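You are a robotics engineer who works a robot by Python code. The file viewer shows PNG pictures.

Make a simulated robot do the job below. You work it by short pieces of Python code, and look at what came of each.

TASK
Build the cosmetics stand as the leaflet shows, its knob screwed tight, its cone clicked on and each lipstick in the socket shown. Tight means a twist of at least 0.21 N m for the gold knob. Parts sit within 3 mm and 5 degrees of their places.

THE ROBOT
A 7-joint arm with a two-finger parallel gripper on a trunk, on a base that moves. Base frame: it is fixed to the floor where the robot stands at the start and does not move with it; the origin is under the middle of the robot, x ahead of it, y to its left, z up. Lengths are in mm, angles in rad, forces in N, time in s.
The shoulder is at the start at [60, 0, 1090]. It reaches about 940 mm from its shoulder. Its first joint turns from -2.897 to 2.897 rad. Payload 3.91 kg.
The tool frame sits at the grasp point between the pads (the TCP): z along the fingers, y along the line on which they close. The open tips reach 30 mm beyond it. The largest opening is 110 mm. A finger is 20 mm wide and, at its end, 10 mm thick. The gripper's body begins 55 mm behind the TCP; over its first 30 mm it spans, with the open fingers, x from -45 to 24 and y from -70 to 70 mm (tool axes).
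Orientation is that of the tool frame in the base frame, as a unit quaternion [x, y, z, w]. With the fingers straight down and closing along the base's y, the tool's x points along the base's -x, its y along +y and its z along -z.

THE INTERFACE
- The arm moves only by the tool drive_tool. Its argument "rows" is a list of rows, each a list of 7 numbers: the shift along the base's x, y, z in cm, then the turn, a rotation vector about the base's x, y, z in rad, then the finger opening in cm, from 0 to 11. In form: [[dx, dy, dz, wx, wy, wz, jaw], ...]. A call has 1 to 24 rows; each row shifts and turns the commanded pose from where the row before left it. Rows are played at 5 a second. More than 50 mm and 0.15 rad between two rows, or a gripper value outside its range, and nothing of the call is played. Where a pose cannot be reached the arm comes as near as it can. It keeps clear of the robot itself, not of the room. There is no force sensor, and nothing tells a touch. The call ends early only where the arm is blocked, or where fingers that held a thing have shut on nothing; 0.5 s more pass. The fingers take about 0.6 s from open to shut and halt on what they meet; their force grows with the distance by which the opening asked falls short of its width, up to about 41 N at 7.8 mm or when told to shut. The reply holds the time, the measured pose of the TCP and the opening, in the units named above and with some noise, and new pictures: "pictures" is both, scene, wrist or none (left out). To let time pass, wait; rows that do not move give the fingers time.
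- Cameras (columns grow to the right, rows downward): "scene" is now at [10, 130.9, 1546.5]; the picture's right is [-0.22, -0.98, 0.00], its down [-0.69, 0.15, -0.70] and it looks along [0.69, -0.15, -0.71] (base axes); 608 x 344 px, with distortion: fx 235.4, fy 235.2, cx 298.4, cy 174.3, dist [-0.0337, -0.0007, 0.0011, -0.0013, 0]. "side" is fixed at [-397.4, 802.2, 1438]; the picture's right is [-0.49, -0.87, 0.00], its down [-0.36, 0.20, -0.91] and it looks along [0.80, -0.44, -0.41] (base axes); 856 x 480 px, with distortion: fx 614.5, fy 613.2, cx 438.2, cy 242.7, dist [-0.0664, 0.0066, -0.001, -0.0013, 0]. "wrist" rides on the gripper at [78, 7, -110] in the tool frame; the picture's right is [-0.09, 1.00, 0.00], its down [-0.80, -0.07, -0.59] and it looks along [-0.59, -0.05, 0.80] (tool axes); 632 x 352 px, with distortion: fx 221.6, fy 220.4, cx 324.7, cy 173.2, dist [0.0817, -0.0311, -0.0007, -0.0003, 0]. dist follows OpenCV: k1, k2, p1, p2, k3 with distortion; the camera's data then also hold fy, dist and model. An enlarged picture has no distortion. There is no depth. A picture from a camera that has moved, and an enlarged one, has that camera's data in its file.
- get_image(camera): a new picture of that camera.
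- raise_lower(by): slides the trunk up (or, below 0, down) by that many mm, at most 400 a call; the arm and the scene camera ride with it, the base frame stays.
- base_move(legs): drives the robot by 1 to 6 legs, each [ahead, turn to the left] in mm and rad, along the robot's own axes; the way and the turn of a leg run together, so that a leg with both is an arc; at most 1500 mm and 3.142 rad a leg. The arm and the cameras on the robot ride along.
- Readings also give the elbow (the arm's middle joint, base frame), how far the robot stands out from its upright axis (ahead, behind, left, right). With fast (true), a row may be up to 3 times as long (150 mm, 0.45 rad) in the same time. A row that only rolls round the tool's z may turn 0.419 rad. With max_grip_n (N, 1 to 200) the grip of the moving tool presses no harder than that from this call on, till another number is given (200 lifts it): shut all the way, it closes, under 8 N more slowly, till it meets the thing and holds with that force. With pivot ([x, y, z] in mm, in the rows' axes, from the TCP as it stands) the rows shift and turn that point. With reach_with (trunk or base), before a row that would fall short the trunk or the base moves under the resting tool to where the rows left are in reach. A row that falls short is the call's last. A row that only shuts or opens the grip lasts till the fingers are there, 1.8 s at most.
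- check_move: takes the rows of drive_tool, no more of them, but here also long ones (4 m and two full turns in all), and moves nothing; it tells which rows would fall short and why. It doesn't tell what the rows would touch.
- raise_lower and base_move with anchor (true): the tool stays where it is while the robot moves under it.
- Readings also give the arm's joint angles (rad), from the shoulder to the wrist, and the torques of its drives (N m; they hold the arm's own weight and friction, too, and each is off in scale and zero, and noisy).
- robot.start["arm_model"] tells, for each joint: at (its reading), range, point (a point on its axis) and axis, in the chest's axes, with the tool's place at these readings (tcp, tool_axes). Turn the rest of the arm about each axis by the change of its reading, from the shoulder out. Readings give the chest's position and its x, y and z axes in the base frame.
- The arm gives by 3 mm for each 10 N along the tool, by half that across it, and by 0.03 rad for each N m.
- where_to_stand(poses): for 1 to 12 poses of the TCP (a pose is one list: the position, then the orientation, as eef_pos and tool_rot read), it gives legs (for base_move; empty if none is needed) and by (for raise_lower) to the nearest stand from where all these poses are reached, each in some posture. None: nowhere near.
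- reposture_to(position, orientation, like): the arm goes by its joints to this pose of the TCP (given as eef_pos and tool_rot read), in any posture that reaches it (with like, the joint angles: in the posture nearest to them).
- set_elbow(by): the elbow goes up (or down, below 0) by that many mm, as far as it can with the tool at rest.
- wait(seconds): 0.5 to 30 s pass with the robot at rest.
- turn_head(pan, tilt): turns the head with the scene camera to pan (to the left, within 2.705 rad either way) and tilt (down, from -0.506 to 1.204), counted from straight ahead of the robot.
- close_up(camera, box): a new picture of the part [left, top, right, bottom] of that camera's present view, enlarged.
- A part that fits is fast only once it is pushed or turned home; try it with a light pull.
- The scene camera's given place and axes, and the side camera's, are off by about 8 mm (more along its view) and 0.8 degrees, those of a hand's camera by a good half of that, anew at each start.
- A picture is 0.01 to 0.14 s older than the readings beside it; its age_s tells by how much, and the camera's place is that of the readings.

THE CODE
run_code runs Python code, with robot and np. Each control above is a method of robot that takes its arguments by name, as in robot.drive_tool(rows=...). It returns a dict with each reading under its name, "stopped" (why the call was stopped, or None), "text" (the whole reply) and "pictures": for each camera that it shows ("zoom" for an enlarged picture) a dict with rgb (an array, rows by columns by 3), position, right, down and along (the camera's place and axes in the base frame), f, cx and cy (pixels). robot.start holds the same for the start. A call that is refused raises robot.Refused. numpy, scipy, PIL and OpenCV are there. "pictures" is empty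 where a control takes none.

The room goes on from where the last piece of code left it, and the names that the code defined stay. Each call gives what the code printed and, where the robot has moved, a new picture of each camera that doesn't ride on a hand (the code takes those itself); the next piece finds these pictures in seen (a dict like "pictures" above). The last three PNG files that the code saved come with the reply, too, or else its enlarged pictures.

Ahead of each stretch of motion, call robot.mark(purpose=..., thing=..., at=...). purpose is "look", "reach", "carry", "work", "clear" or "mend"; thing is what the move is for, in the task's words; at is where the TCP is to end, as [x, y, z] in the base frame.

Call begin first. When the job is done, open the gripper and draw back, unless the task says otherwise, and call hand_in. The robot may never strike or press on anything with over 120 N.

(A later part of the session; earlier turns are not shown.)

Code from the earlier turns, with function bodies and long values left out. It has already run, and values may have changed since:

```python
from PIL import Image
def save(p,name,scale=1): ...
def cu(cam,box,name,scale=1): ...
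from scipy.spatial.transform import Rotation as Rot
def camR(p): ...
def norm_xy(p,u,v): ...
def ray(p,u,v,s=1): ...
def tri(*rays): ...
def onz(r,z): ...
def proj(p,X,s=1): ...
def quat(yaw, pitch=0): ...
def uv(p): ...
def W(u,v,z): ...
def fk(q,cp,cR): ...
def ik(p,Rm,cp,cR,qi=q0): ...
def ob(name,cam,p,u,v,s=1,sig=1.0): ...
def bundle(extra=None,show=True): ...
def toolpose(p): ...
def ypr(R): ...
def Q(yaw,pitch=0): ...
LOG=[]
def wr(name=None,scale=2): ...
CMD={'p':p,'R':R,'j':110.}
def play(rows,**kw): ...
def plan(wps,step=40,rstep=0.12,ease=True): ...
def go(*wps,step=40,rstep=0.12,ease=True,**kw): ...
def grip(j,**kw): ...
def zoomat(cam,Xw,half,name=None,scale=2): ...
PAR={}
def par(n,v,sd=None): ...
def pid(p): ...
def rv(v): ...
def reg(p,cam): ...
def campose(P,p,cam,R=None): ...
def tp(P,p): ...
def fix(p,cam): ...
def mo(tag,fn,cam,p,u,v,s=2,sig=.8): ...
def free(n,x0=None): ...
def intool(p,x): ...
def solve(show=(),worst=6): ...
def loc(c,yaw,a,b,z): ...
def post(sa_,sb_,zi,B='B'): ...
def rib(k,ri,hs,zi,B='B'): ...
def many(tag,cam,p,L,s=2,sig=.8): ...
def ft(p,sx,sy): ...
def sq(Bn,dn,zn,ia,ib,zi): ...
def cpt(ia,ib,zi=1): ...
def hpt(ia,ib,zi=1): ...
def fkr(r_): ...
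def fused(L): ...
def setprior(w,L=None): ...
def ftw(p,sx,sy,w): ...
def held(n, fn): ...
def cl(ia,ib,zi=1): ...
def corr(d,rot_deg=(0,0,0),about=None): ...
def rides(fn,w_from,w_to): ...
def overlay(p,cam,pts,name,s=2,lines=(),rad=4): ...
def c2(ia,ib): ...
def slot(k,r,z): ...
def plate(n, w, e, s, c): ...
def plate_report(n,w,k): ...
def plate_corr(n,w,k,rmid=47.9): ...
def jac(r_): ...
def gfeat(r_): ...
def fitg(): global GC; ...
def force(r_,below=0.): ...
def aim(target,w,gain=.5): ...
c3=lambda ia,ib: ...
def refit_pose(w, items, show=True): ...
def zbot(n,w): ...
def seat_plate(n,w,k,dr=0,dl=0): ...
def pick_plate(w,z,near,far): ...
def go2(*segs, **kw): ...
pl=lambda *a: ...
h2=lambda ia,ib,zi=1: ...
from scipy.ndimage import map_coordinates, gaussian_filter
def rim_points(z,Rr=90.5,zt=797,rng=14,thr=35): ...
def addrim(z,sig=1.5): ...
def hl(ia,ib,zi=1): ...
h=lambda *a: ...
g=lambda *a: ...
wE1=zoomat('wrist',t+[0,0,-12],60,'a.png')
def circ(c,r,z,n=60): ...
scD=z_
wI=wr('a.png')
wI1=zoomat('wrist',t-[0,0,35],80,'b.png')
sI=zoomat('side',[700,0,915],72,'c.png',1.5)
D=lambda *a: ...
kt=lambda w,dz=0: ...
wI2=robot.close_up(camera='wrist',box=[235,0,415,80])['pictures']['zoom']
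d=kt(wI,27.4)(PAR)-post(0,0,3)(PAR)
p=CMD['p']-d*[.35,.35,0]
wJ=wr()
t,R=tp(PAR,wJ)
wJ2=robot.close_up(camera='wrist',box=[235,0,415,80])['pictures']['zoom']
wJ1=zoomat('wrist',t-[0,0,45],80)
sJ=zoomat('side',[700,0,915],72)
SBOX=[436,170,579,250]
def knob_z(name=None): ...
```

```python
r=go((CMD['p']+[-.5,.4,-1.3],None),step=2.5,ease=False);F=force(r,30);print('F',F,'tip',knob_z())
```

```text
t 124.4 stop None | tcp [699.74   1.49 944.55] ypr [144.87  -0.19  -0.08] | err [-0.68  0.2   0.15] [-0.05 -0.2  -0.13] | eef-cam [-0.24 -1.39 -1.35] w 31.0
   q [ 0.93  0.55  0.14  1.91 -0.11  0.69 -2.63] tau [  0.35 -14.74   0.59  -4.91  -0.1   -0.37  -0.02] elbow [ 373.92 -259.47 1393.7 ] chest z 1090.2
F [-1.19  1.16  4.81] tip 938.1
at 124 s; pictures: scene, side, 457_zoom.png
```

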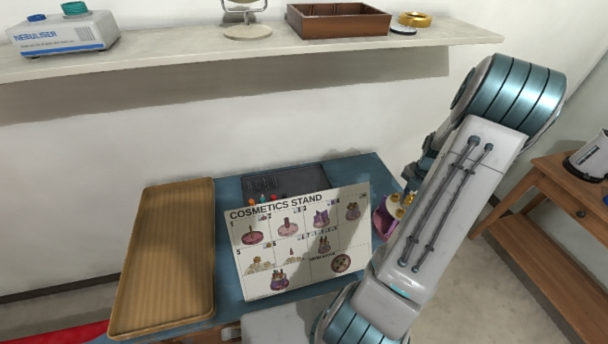

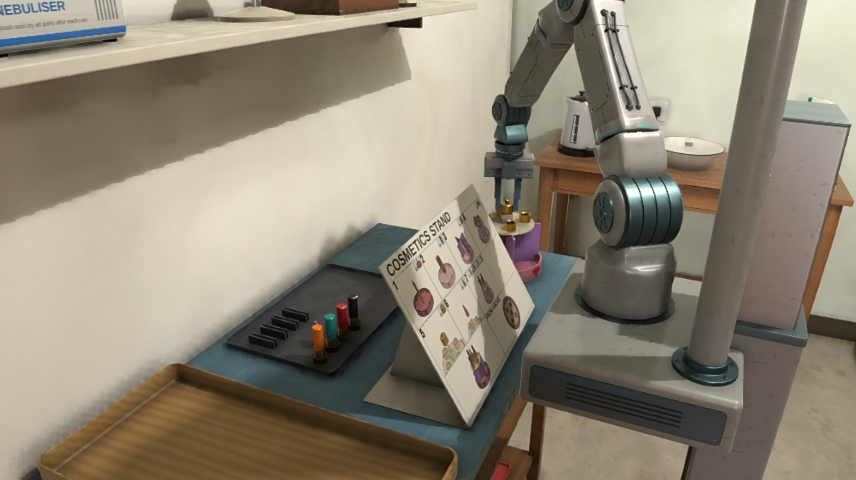

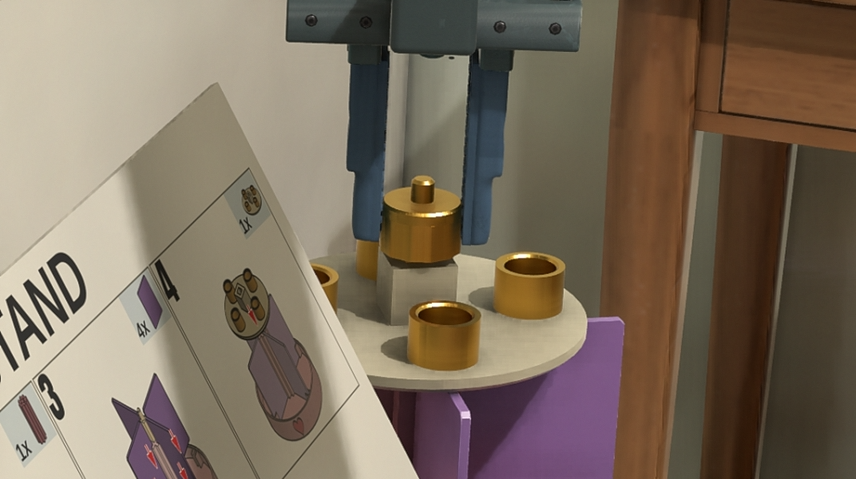

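```python
def roll(deg,rate=.3,ease=True,**kw):
    a=np.radians(deg);n=max(1,int(np.ceil(abs(a)/rate)))
    if ease and n>2: n+=1
    wt=np.ones(n)
    if ease and n>2: wt[0]=wt[-1]=.5
    ax=-CMD['R'].as_matrix()[:,2];rows=[[0,0,0,*(ax*a*x/wt.sum()),CMD['j']/10] for x in wt];old=CMD['R'];CMD['R']=Rot.from_rotvec(ax*a)*old
    try: return play(rows,**kw)
    except robot.Refused: CMD['R']=old;raise
def status(r): print('   F',force(r,30),'twist',round(r['joint torques'][6]-GC[8],2),'tip',knob_z('c.png'))
r=roll(-160);status(r)
```

```text
t 127.0 stop None | tcp [701.45   0.74 944.36] ypr [-15.     0.18  -0.11] | err [ 1.03 -0.55 -0.04] [-0.16 -0.15  0.  ] | eef-cam [-0.65 -0.24  0.74] w 31.0
   q [ 0.39  0.61 -0.55  1.91  0.45  0.74 -0.31] tau [ -1.35 -14.13  -0.84  -4.26   0.2    0.12  -0.15] elbow [ 451.2  -190.39 1381.3 ] chest z 1089.5
   F [ 0.03 -1.24  4.62] twist -0.04 tip 937.6
at 127 s; pictures: scene, side, c.png
```

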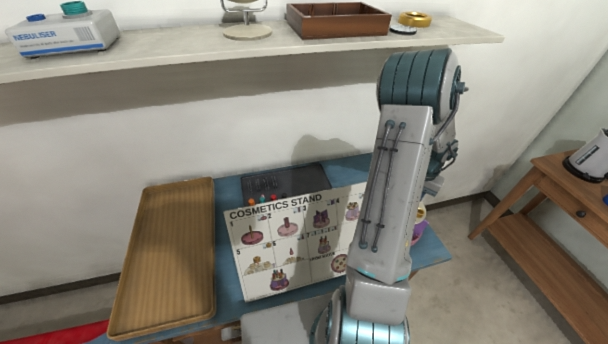

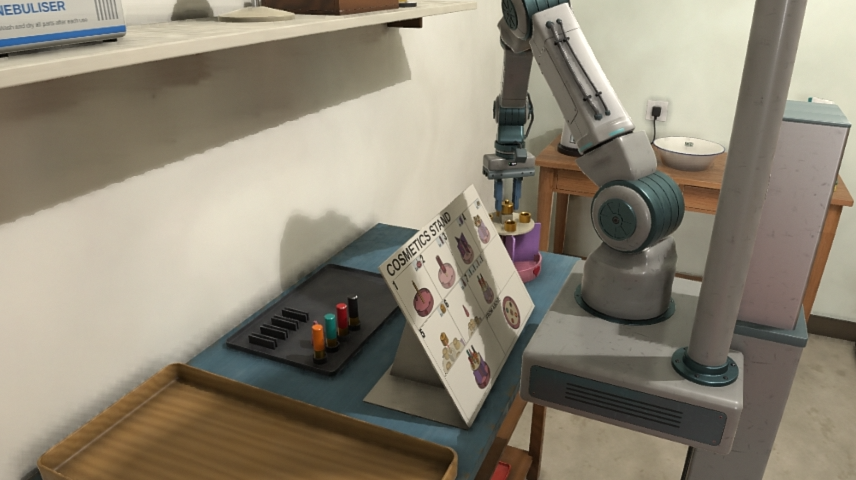

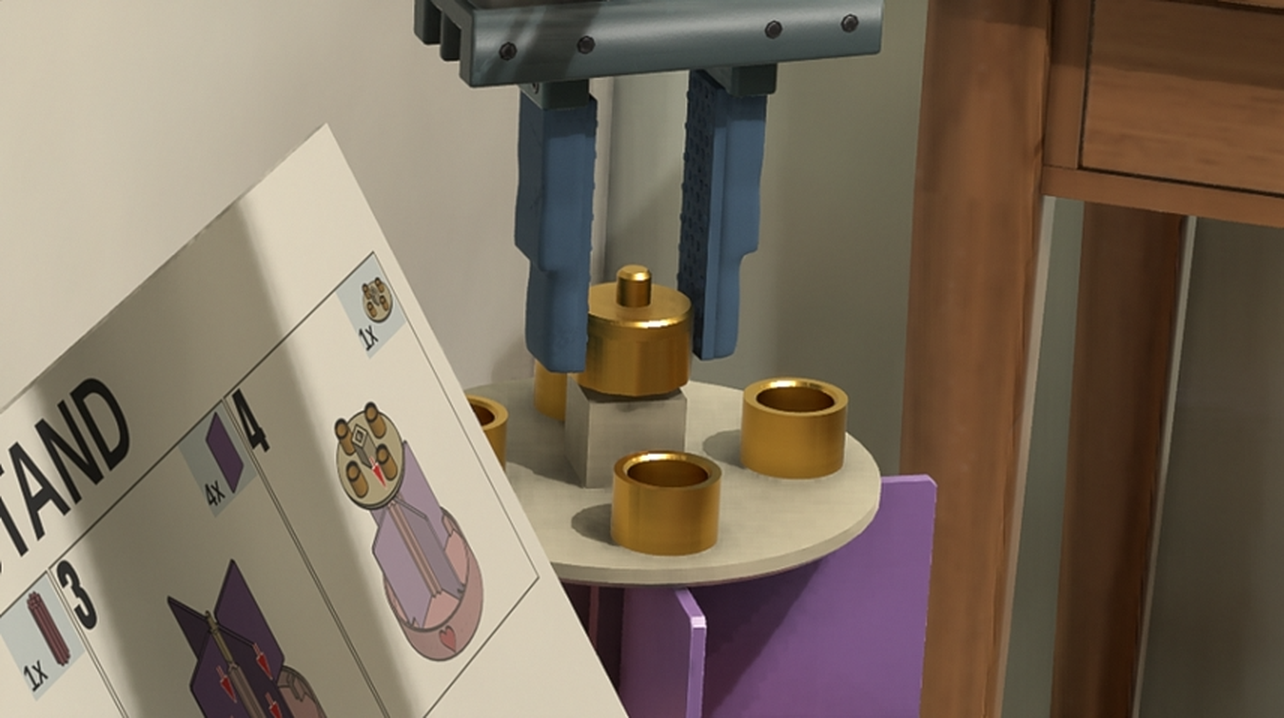

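```python
print([l for l in r['text'].split('\n') if 'allow' in l])
r=roll(-195,.36);status(r)
print([l for l in r['text'].split('\n') if 'allow' in l])
```

```text
["joints allow a turn about the tool's z of: [3.84, -4.014]"]
t 129.5 stop None | tcp [699.7    1.13 943.53] ypr [149.85   0.09  -0.06] | err [-0.72 -0.16 -0.87] [ 0.1   0.04 -0.15] | eef-cam [ 0.6  -0.53 -0.53] w 31.0
   q [-0.03  0.99 -1.23  1.91  1.08  1.11  2.62] tau [ -0.93 -15.19  -4.32  -4.54   0.56  -0.07  -0.06] elbow [ 559.99 -116.78 1286.6 ] chest z 1091.1
   F [-2.22 -1.07  3.94] twist 0.05 tip 936.9
["joints allow a turn about the tool's z of: [0.524, -6.283]"]
at 129 s; pictures: scene, side, c.png
```

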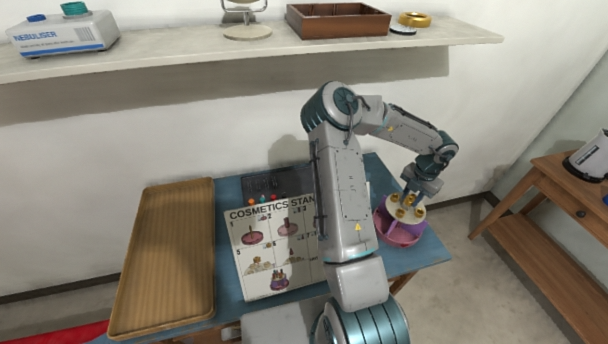

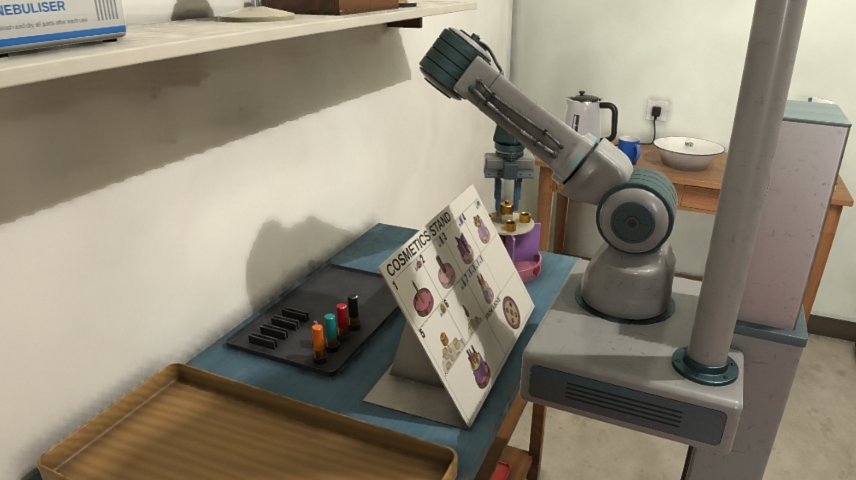

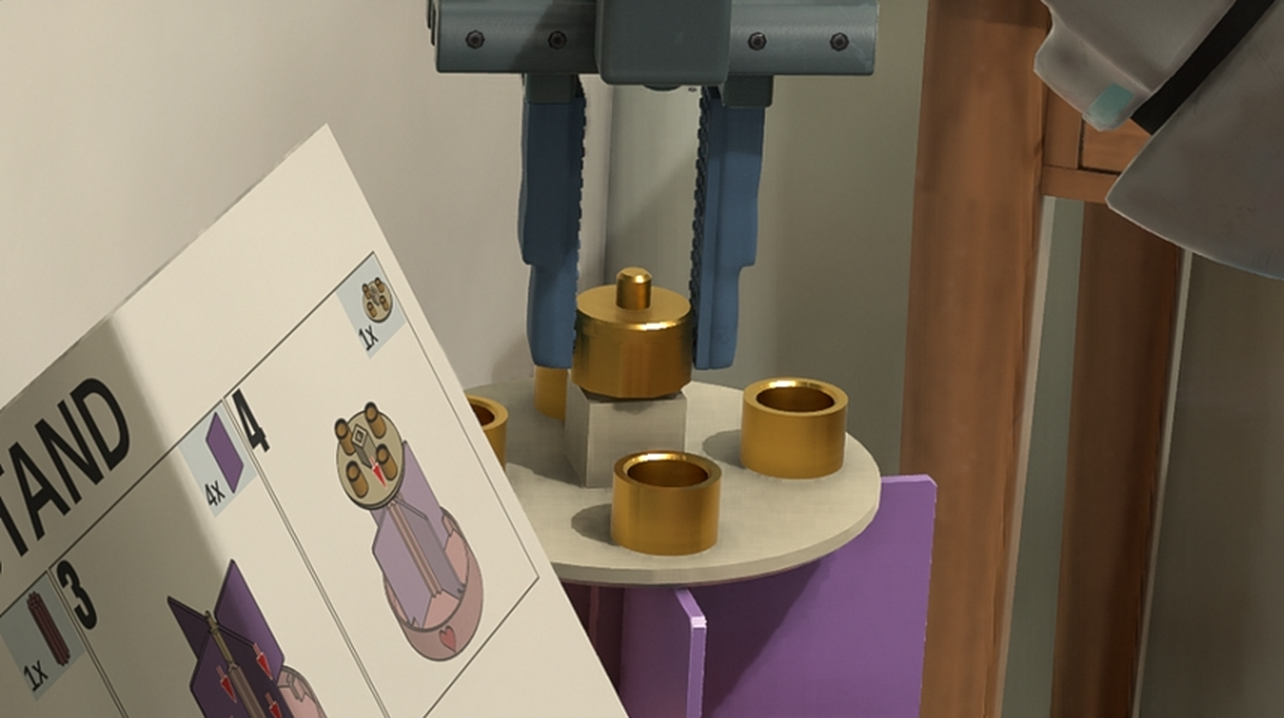

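```python
def rewind(deg=355):
    grip(42);r=roll(deg,.41);r=grip(0,max_grip_n=9);status(r)
    return r
r=rewind()
r=go((CMD['p']+[0,0,-.7],None))
r=roll(-355,.38);status(r)
```

```text
t 130.1 stop None | tcp [699.82   2.35 942.17] ypr [149.88   0.04  -0.13] | err [-0.6   1.06 -2.23] [ 0.13 -0.03 -0.12] | eef-cam [ 0.58 -1.55  0.13] w 41.7
   q [-0.03  0.99 -1.23  1.91  1.08  1.11  2.62] tau [ -0.05 -16.44  -5.18  -2.9    0.05  -0.12  -0.06] elbow [ 562.38 -116.51 1287.  ] chest z 1091.0
t 133.9 stop None | tcp [699.92   2.74 942.04] ypr [145.    -0.09   0.32] | err [-0.5   1.45 -2.36] [-0.31  0.12 -0.  ] | eef-cam [ 0.88 -1.74  0.06] w 41.7
   q [ 0.92  0.55  0.13  1.91 -0.12  0.69 -2.62] tau [  0.07 -16.45   0.43  -5.51   0.05  -0.13  -0.06] elbow [ 372.29 -258.94 1394.2 ] chest z 1090.8
t 134.8 stop None | tcp [699.78   1.56 942.46] ypr [144.97  -0.08   0.27] | err [-0.63  0.27 -1.94] [-0.27  0.09 -0.03] | eef-cam [ 0.52 -1.26 -0.56] w 31.3
   q [ 0.92  0.55  0.13  1.91 -0.12  0.69 -2.62] tau [ -0.78 -16.27   0.95  -6.02   0.01  -0.16  -0.07] elbow [ 372.29 -258.94 1394.2 ] chest z 1090.9
   F [-0.68  0.18  0.41] twist 0.04 tip 936.9
t 135.1 stop None | tcp [699.79   1.56 942.46] ypr [144.97  -0.08   0.27] | err [-0.62  0.27 -1.24] [-0.27  0.09 -0.03] | eef-cam [ 0.51 -1.26 -0.56] w 31.3
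   q [ 0.92  0.55  0.13  1.91 -0.12  0.69 -2.62] tau [ -0.77 -15.96   1.28  -5.86   0.06  -0.22  -0.1 ] elbow [ 372.29 -258.94 1394.2 ] chest z 1090.9
t 139.1 stop None | tcp [701.41   1.4  941.69] ypr [150.03  -0.37   0.05] | err [ 0.99  0.11 -2.01] [-0.23 -0.3   0.03] | eef-cam [-1.11 -1.4   0.51] w 31.3
   q [-0.03  0.99 -1.23  1.92  1.08  1.1   2.62] tau [ -1.23 -16.72  -5.73  -4.92   0.39   0.02  -0.05] elbow [ 558.36 -111.13 1287.1 ] chest z 1090.4
   F [-1.32 -1.12 -1.04] twist 0.06 tip 935.7
at 139 s; pictures: scene, side, c.png
```

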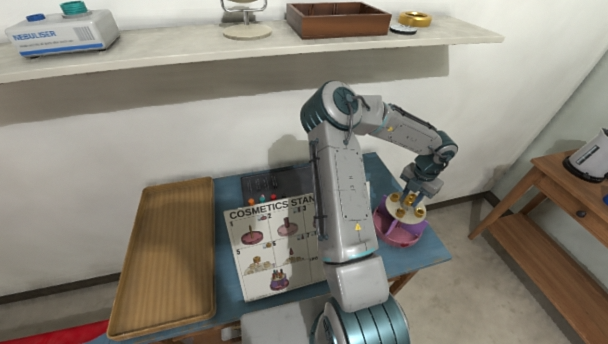

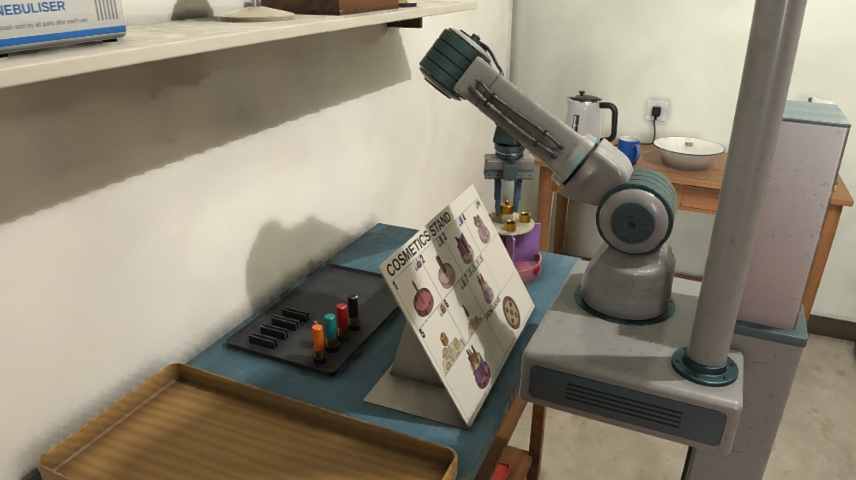

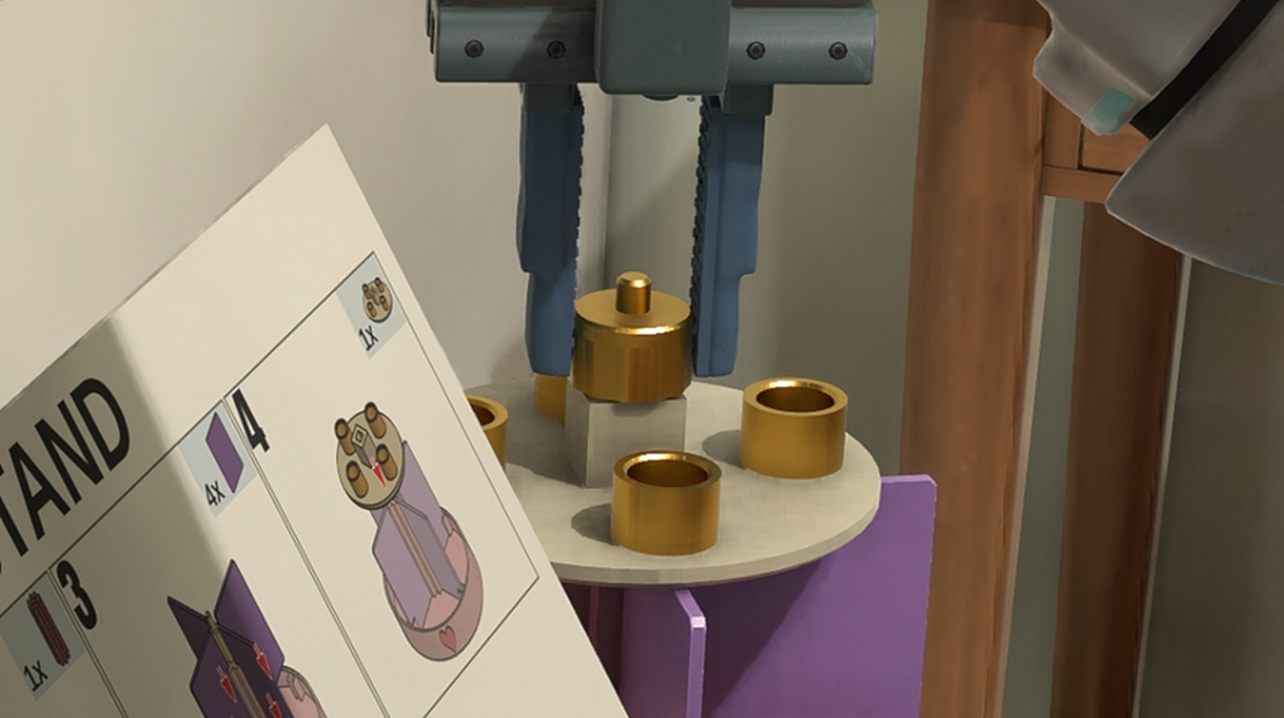

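```python
z=robot.close_up(camera='side',box=SBOX)['pictures']['zoom'];hz=PAR['D'][2]
im=overlay(z,'side',[D(-2,2)(PAR),D(-2,-2)(PAR)],None,6,lines=[circ(PAR['B'],16.2,hz)],rad=6)
c=proj(fix(z,'side'),slot(0,0,915),6)[0].astype(int);Image.fromarray(im[c[1]-350:c[1]+350,c[0]-450:c[0]+450]).save('a.png')
wK=wr();setprior(wK);wK1=zoomat('wrist',slot(0,0,912),53);overlay(wK1,'wrist',[D(2,2)(PAR),D(2,-2)(PAR)],'b.png',lines=[circ(PAR['B'],16.2,hz)]);
```

```text
at 139 s; pictures: a.png, b.png
```

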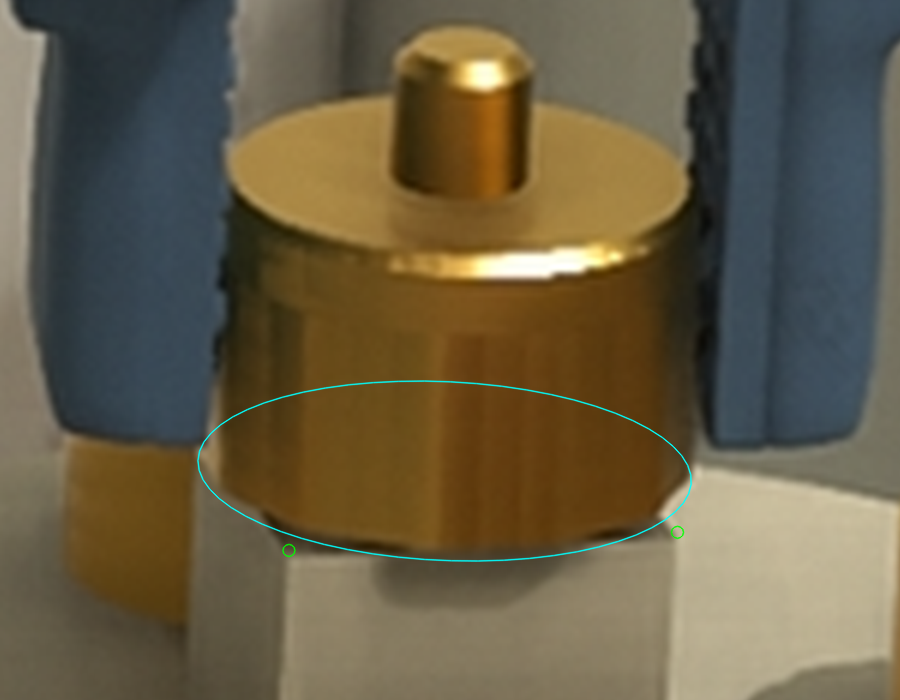

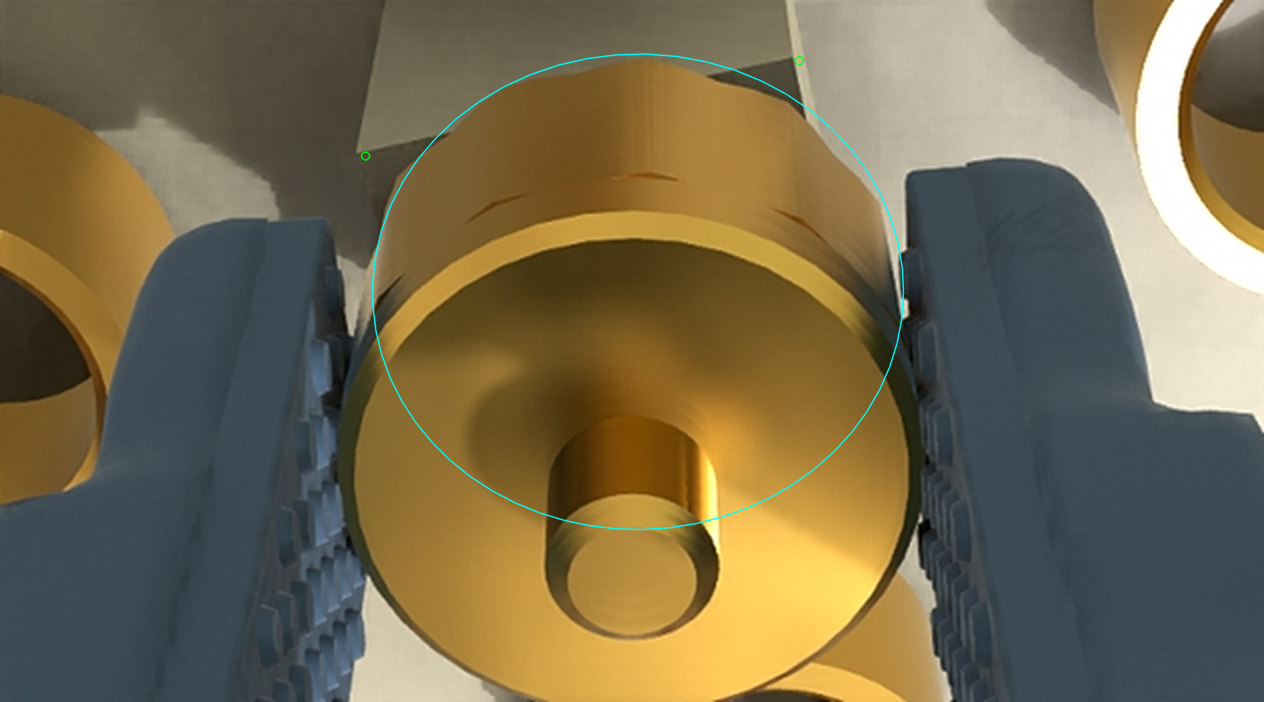

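```python
grip(42);r=roll(372,.41);r=grip(0,max_grip_n=14);status(r)
r=go((CMD['p']+[0,0,-1.5],None))
r=roll(-230,.38);status(r);tot=230
while r['joint torques'][6]-GC[8]<.13 and tot<370:
    r=roll(-30,.27);status(r);tot+=30
print(tot)
```

```text
t 139.7 stop None | tcp [701.06   2.53 942.65] ypr [149.93  -0.26  -0.02] | err [ 0.65  1.24 -1.05] [-0.11 -0.23 -0.07] | eef-cam [-0.66 -2.73  0.55] w 42.3
   q [-0.03  0.99 -1.23  1.92  1.08  1.1   2.62] tau [  0.05 -15.48  -5.36  -3.69  -0.02  -0.08  -0.08] elbow [ 558.36 -111.13 1287.1 ] chest z 1090.4
t 143.6 stop None | tcp [699.07   1.49 942.38] ypr [162.38  -0.32  -0.05] | err [-1.34  0.2  -1.32] [-0.05 -0.32  0.38] | eef-cam [ 1.53 -1.69 -0.28] w 42.3
   q [ 1.02  0.56  0.26  1.92 -0.22  0.69 -2.85] tau [ -0.06 -16.3    1.64  -5.83   0.09  -0.1   -0.12] elbow [ 358.68 -267.65 1392.1 ] chest z 1090.1
t 144.7 stop None | tcp [700.98   0.31 942.1 ] ypr [162.06  -0.45  -0.05] | err [ 0.57 -0.98 -1.6 ] [-0.09 -0.44  0.06] | eef-cam [-0.18 -0.21 -0.1 ] w 31.0
   q [ 1.02  0.56  0.26  1.92 -0.21  0.68 -2.84] tau [  0.22 -16.33   1.35  -5.24   0.01  -0.07  -0.08] elbow [ 358.68 -267.65 1392.1 ] chest z 1090.1
   F [-0.02  0.41  0.92] twist 0.03 tip 935.8
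t 145.2 stop None | tcp [701.04   0.24 942.1 ] ypr [161.97  -0.45  -0.07] | err [ 0.62 -1.05 -0.1 ] [-0.07 -0.45 -0.02] | eef-cam [-0.24 -0.14 -0.1 ] w 31.0
   q [ 1.04  0.56  0.28  1.92 -0.24  0.69 -2.82] tau [ -0.07 -15.42   0.67  -5.31  -0.13  -0.08  -0.12] elbow [ 354.47 -272.61 1393.6 ] chest z 1089.9
t 148.0 stop None | tcp [698.08   1.34 941.96] ypr [-67.9   -0.19  -0.09] | err [-2.33  0.05 -0.24] [0.14 0.15 0.1 ] | eef-cam [ 1.22 -0.14 -0.96] w 30.8
   q [ 0.29  0.66 -0.69  1.91  0.59  0.79  0.5 ] tau [  0.   -14.21  -2.13  -4.73   0.05   0.16  -0.09] elbow [ 470.27 -177.72 1367.6 ] chest z 1089.7
   F [ 0.43 -0.31  2.94] twist 0.02 tip 934.9
t 148.8 stop None | tcp [699.45   1.14 941.96] ypr [-97.96  -0.25  -0.01] | err [-0.96 -0.15 -0.24] [ 0.25 -0.02  0.04] | eef-cam [ 0.05 -0.04 -1.06] w 30.8
   q [ 0.21  0.71 -0.81  1.91  0.7   0.83  0.94] tau [ -0.82 -14.09  -2.3   -4.42   0.08  -0.18   0.05] elbow [ 488.39 -165.44 1361.7 ] chest z 1089.7
   F [-0.68  0.04  4.93] twist 0.16 tip 963.6
260
at 149 s; pictures: scene, side, c.png
```

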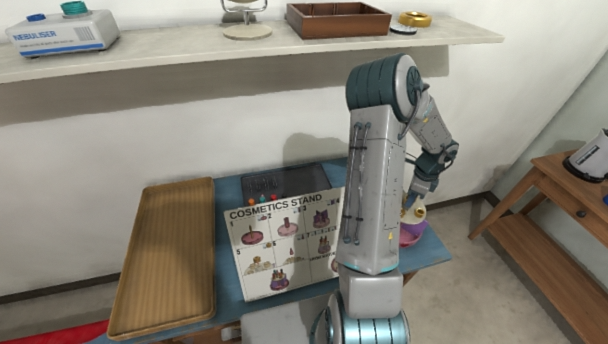

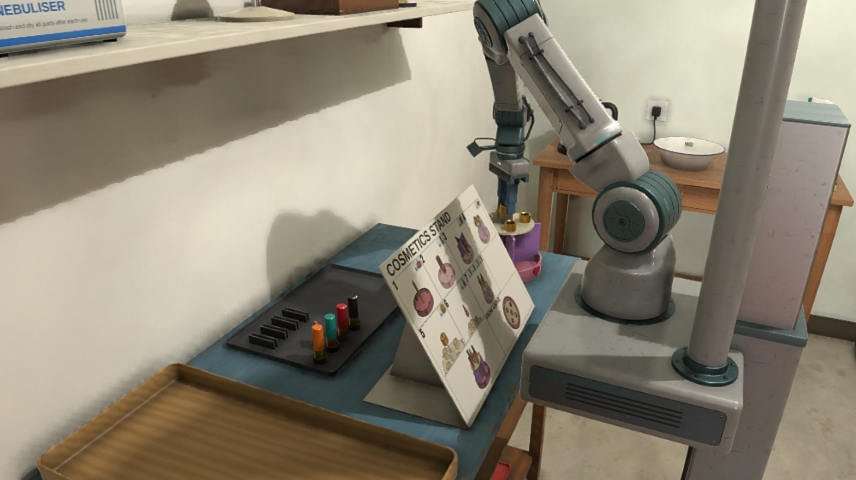

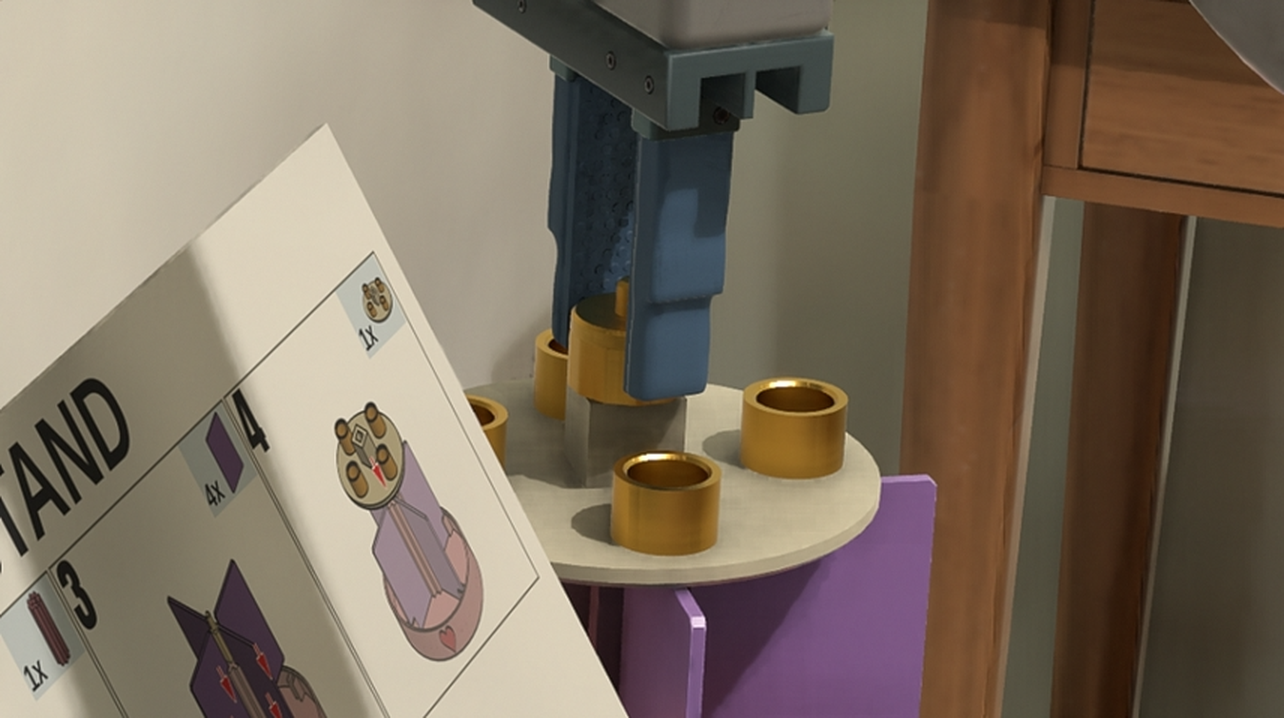

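```python
t7=np.array([L[0]['joint torques'][6] for L in LOG[:-1]]);Z7=np.median(t7);print(Z7,t7.std(),len(t7))
KB=[262,110,388,180]
def kshot(): return robot.close_up(camera='wrist',box=KB)['pictures']['zoom']['rgb'],robot.close_up(camera='side',box=[470,195,560,290])['pictures']['zoom']['rgb']
k0,s0=kshot()
r=roll(-8,.07,ease=False);print('twist',r['joint torques'][6]-Z7)
k1,s1=kshot()
save({'rgb':np.vstack([k0,k1])},'a.png',1.5);save({'rgb':np.hstack([s0[:,250:650],s1[:,250:650]])},'b.png',1.5)
```

```text
-0.09 0.03606937759374287 80
t 149.4 stop None | tcp [699.96   1.43 941.82] ypr [-105.78   -0.21   -0.05] | err [-0.45  0.14 -0.38] [ 0.22 -0.01  0.22] | eef-cam [-0.36 -0.33 -0.92] w 30.8
   q [ 0.18  0.73 -0.85  1.91  0.74  0.85  1.04] tau [ -0.27 -14.31  -2.43  -4.25   0.21   0.03  -0.02] elbow [ 494.39 -160.   1354.9 ] chest z 1089.7
twist 0.06999999999999999
at 149 s; pictures: scene, side, a.png, b.png
```

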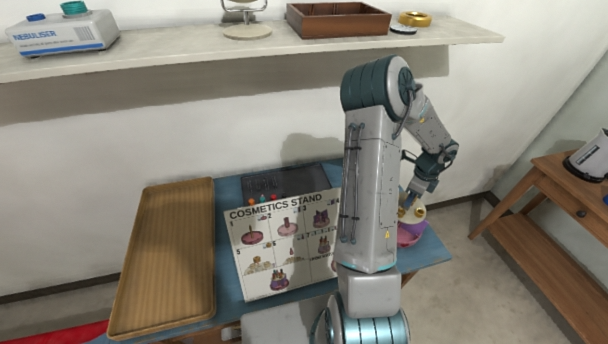

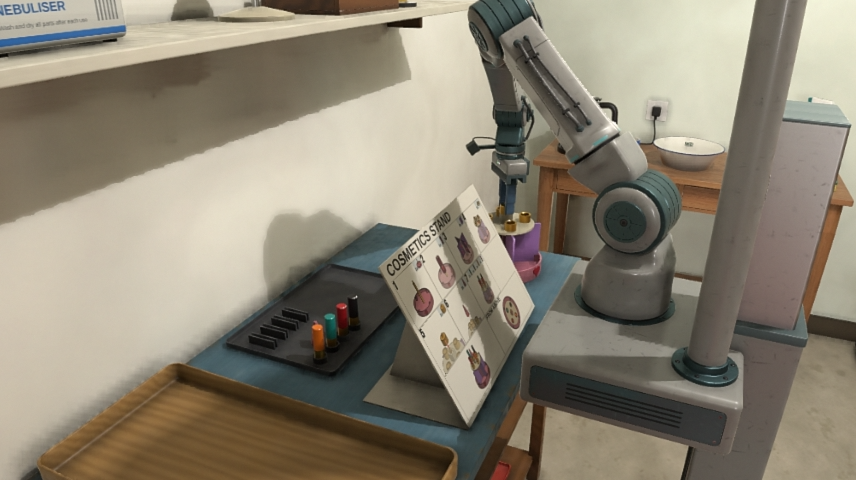

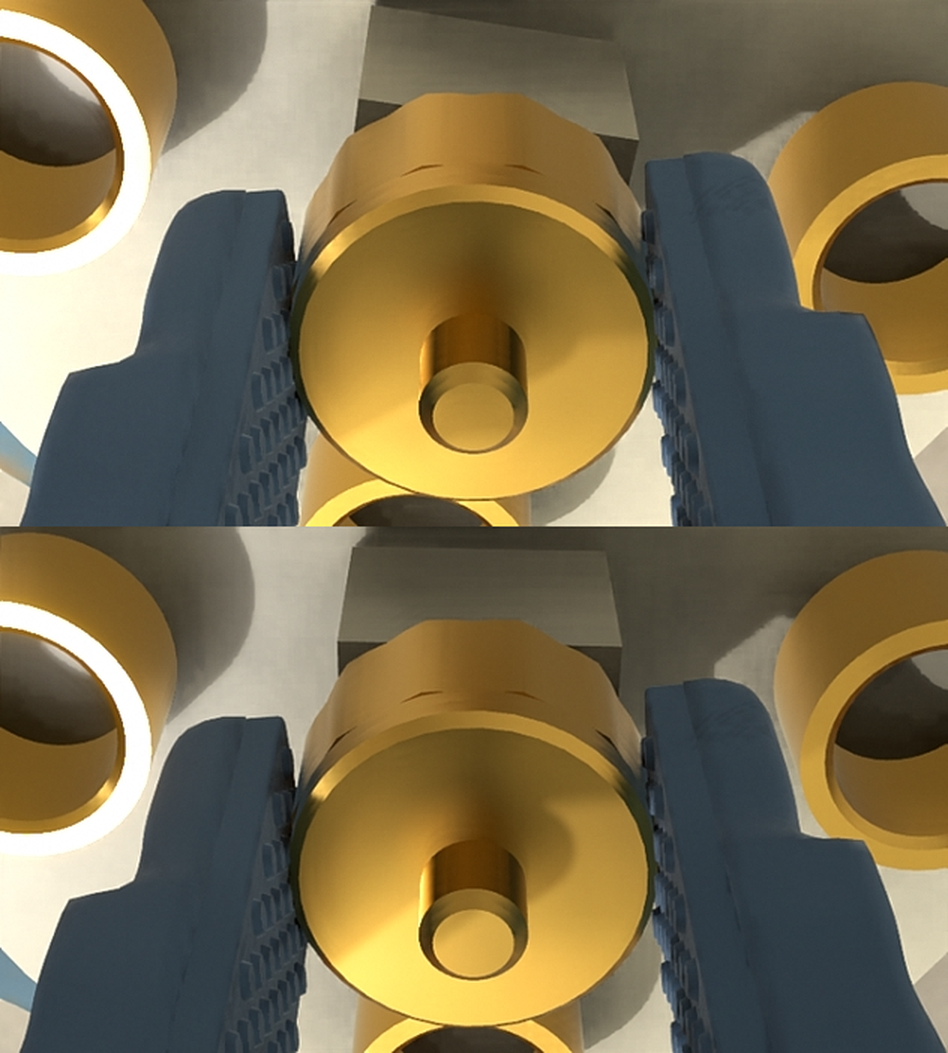

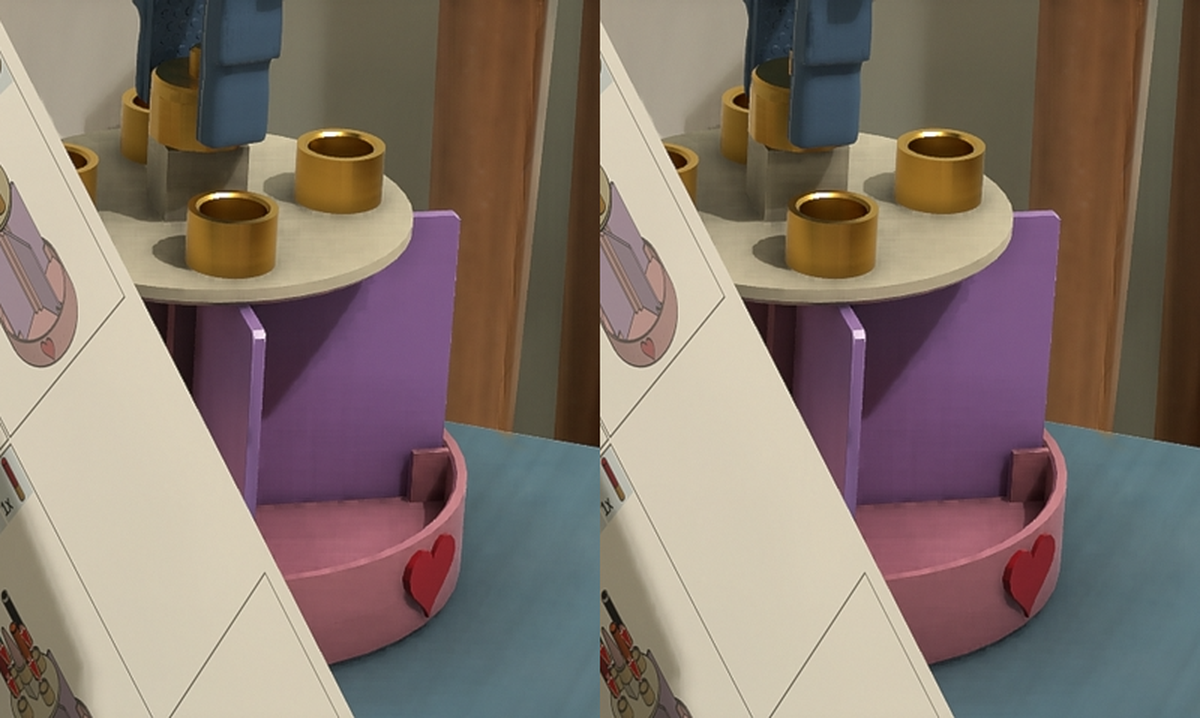

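```python
tot=268;tw=[]
while tot<345:
    r=roll(-15,.14,ease=False);tot+=15;tw.append(r['joint torques'][6]-Z7);print('twist',tot,round(tw[-1],2))
    if tw[-1]>.29: break
k1,s1=kshot()
save({'rgb':np.vstack([k0,k1])},'a.png',1.5);save({'rgb':np.hstack([s0[:,250:650],s1[:,250:650]])},'b.png',1.5)
```

```text
t 150.2 stop None | tcp [700.11   1.1  941.3 ] ypr [-120.91   -0.32   -0.2 ] | err [-0.3  -0.19 -0.9 ] [0.37 0.01 0.1 ] | eef-cam [-0.41 -0.   -0.5 ] w 30.8
   q [ 0.15  0.76 -0.91  1.91  0.79  0.88  1.27] tau [ -0.71 -14.23  -2.97  -4.3    0.09   0.1   -0.13] elbow [ 503.07 -152.34 1349.6 ] chest z 1089.7
twist 283 -0.04
t 150.9 stop None | tcp [699.78   1.37 941.18] ypr [-135.88   -0.31   -0.07] | err [-0.64  0.08 -1.02] [ 0.27 -0.18  0.12] | eef-cam [-0.08 -0.37 -0.38] w 30.8
   q [ 0.12  0.79 -0.96  1.91  0.84  0.9   1.49] tau [ -0.45 -13.81  -3.53  -4.06   0.17  -0.02  -0.05] elbow [ 509.95 -147.08 1342.1 ] chest z 1089.7
twist 298 0.04
t 151.6 stop None | tcp [700.3    1.02 941.46] ypr [-150.92   -0.4    -0.02] | err [-0.11 -0.27 -0.74] [ 0.21 -0.34  0.08] | eef-cam [-0.5  -0.12 -0.76] w 30.8
   q [ 0.09  0.81 -1.    1.92  0.88  0.93  1.72] tau [ -0.68 -14.23  -3.51  -3.86   0.16  -0.07  -0.08] elbow [ 520.38 -141.72 1336.2 ] chest z 1089.7
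twist 313 0.01
t 152.3 stop None | tcp [699.97   1.33 940.85] ypr [-166.02   -0.13   -0.25] | err [-0.45  0.04 -1.35] [ 0.27 -0.07 -0.02] | eef-cam [ 0.03 -1.23  0.75] w 31.1
   q [ 0.06  0.85 -1.05  1.91  0.92  0.96  1.96] tau [ -0.41 -15.43  -4.54  -4.45   0.13  -0.1   -0.08] elbow [ 527.4 -135.8 1327.7] chest z 1089.6
twist 328 0.01
t 153.0 stop None | tcp [700.51   1.57 940.84] ypr [178.97  -0.13  -0.2 ] | err [ 0.09  0.28 -1.36] [ 0.19 -0.14 -0.03] | eef-cam [-0.51 -1.57  0.66] w 30.9
   q [ 0.03  0.89 -1.11  1.91  0.98  1.    2.18] tau [ -0.67 -14.88  -4.59  -4.16   0.07   0.09  -0.09] elbow [ 539.2  -130.64 1318.4 ] chest z 1090.1
twist 343 0.0
t 153.7 stop None | tcp [700.95   0.46 940.91] ypr [163.87  -0.02  -0.25] | err [ 0.54 -0.83 -1.29] [ 0.24 -0.08 -0.13] | eef-cam [-0.95 -0.56  0.59] w 30.9
   q [ 0.01  0.93 -1.15  1.92  1.01  1.03  2.42] tau [ -0.67 -15.92  -4.79  -4.55   0.16  -0.07  -0.09] elbow [ 545.18 -123.64 1306.5 ] chest z 1090.1
twist 358 0.0
at 154 s; pictures: scene, side, a.png, b.png
```

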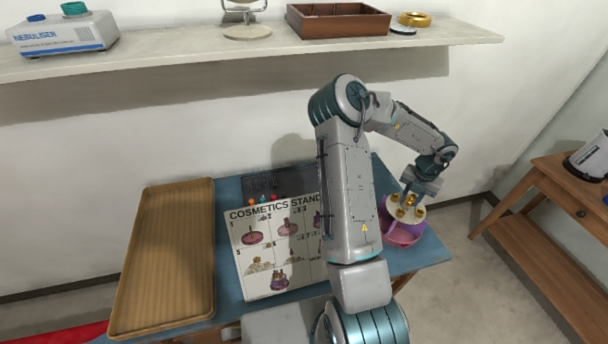

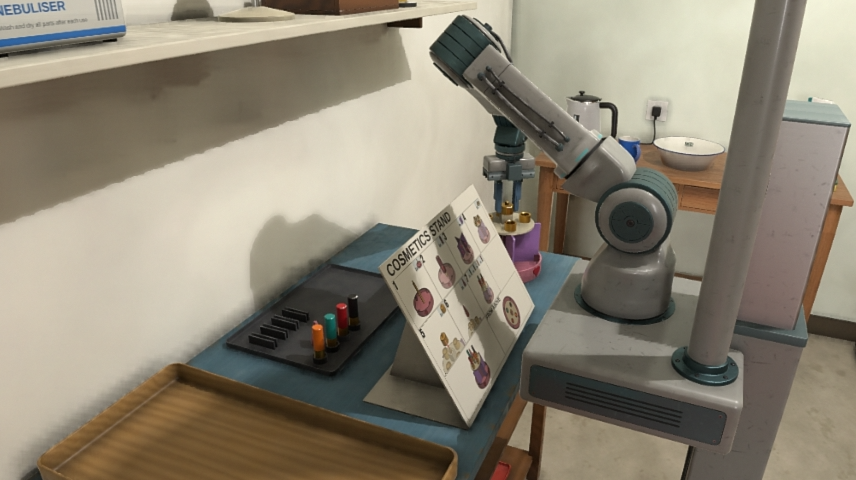

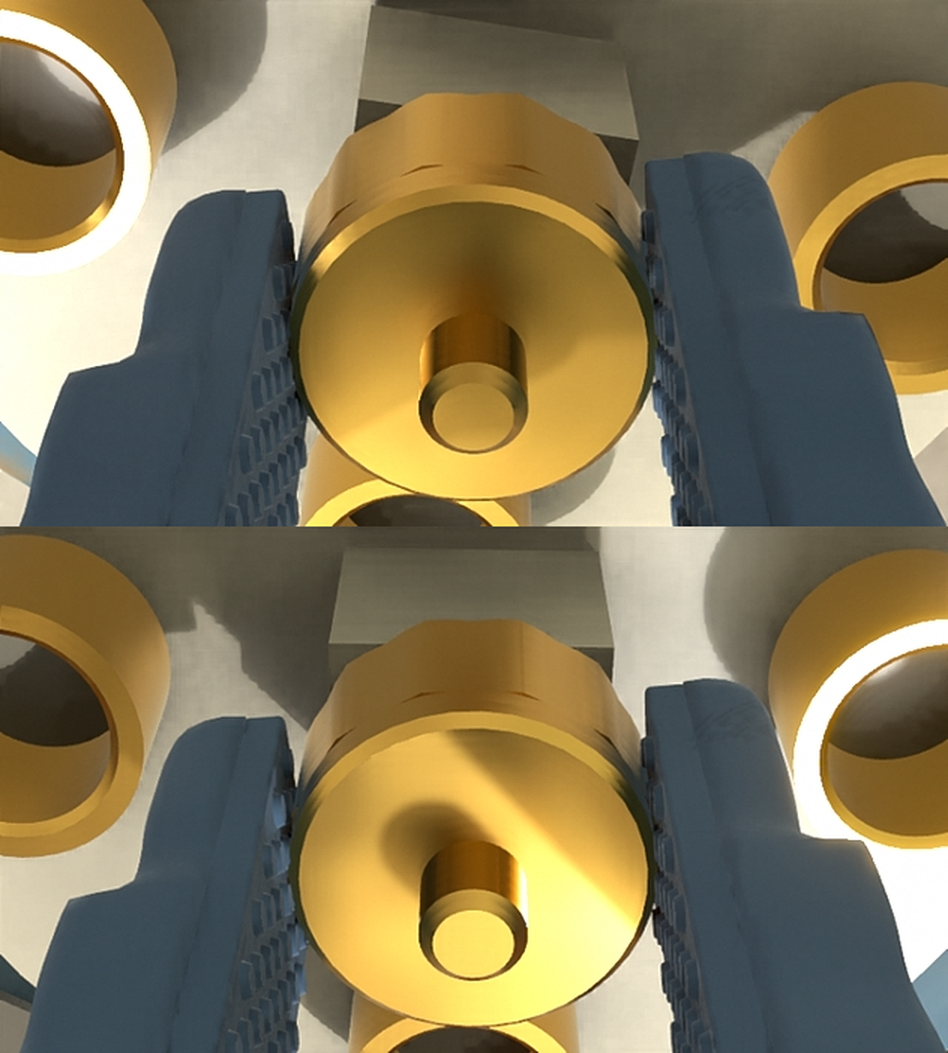

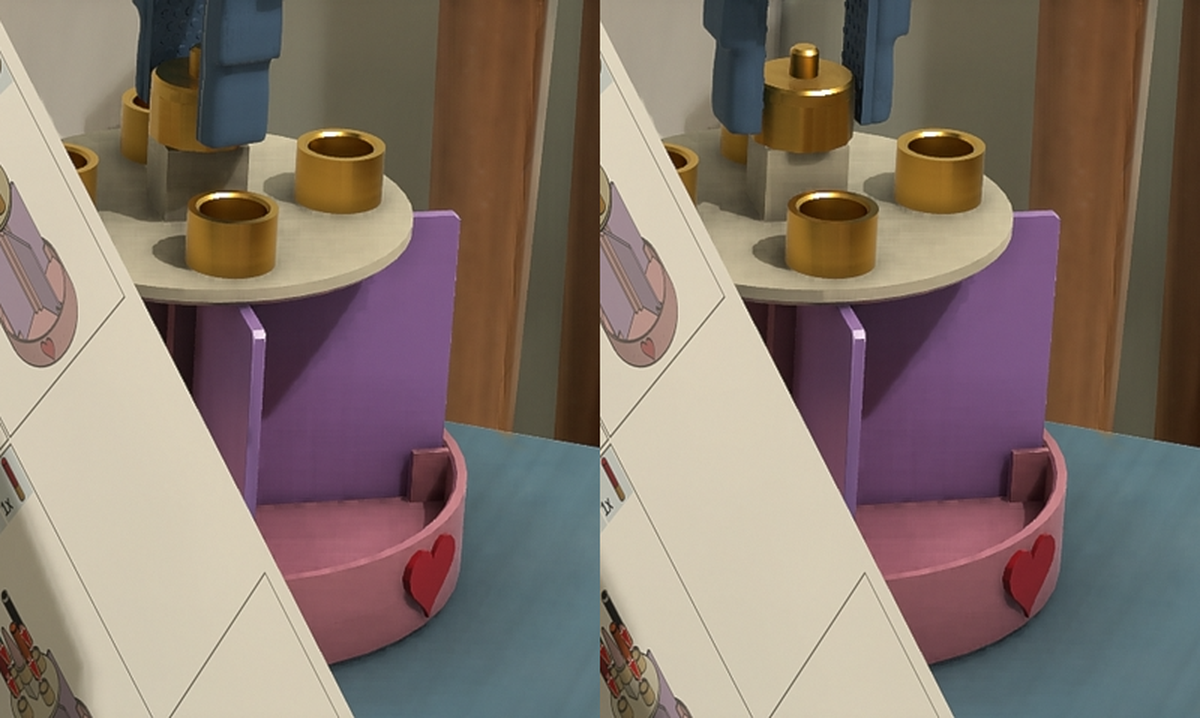

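```python
print(knob_z())
z=robot.close_up(camera='side',box=SBOX)['pictures']['zoom']
im=overlay(z,'side',[],None,6,rad=6)
c=proj(fix(z,'side'),slot(0,0,915),6)[0].astype(int);Image.fromarray(im[c[1]-350:c[1]+350,c[0]-450:c[0]+450]).save('a.png')
z_=zoomat('scene',slot(0,0,900),51,'c.png',2)
```

```text
934.4
at 154 s; pictures: a.png, c.png
```

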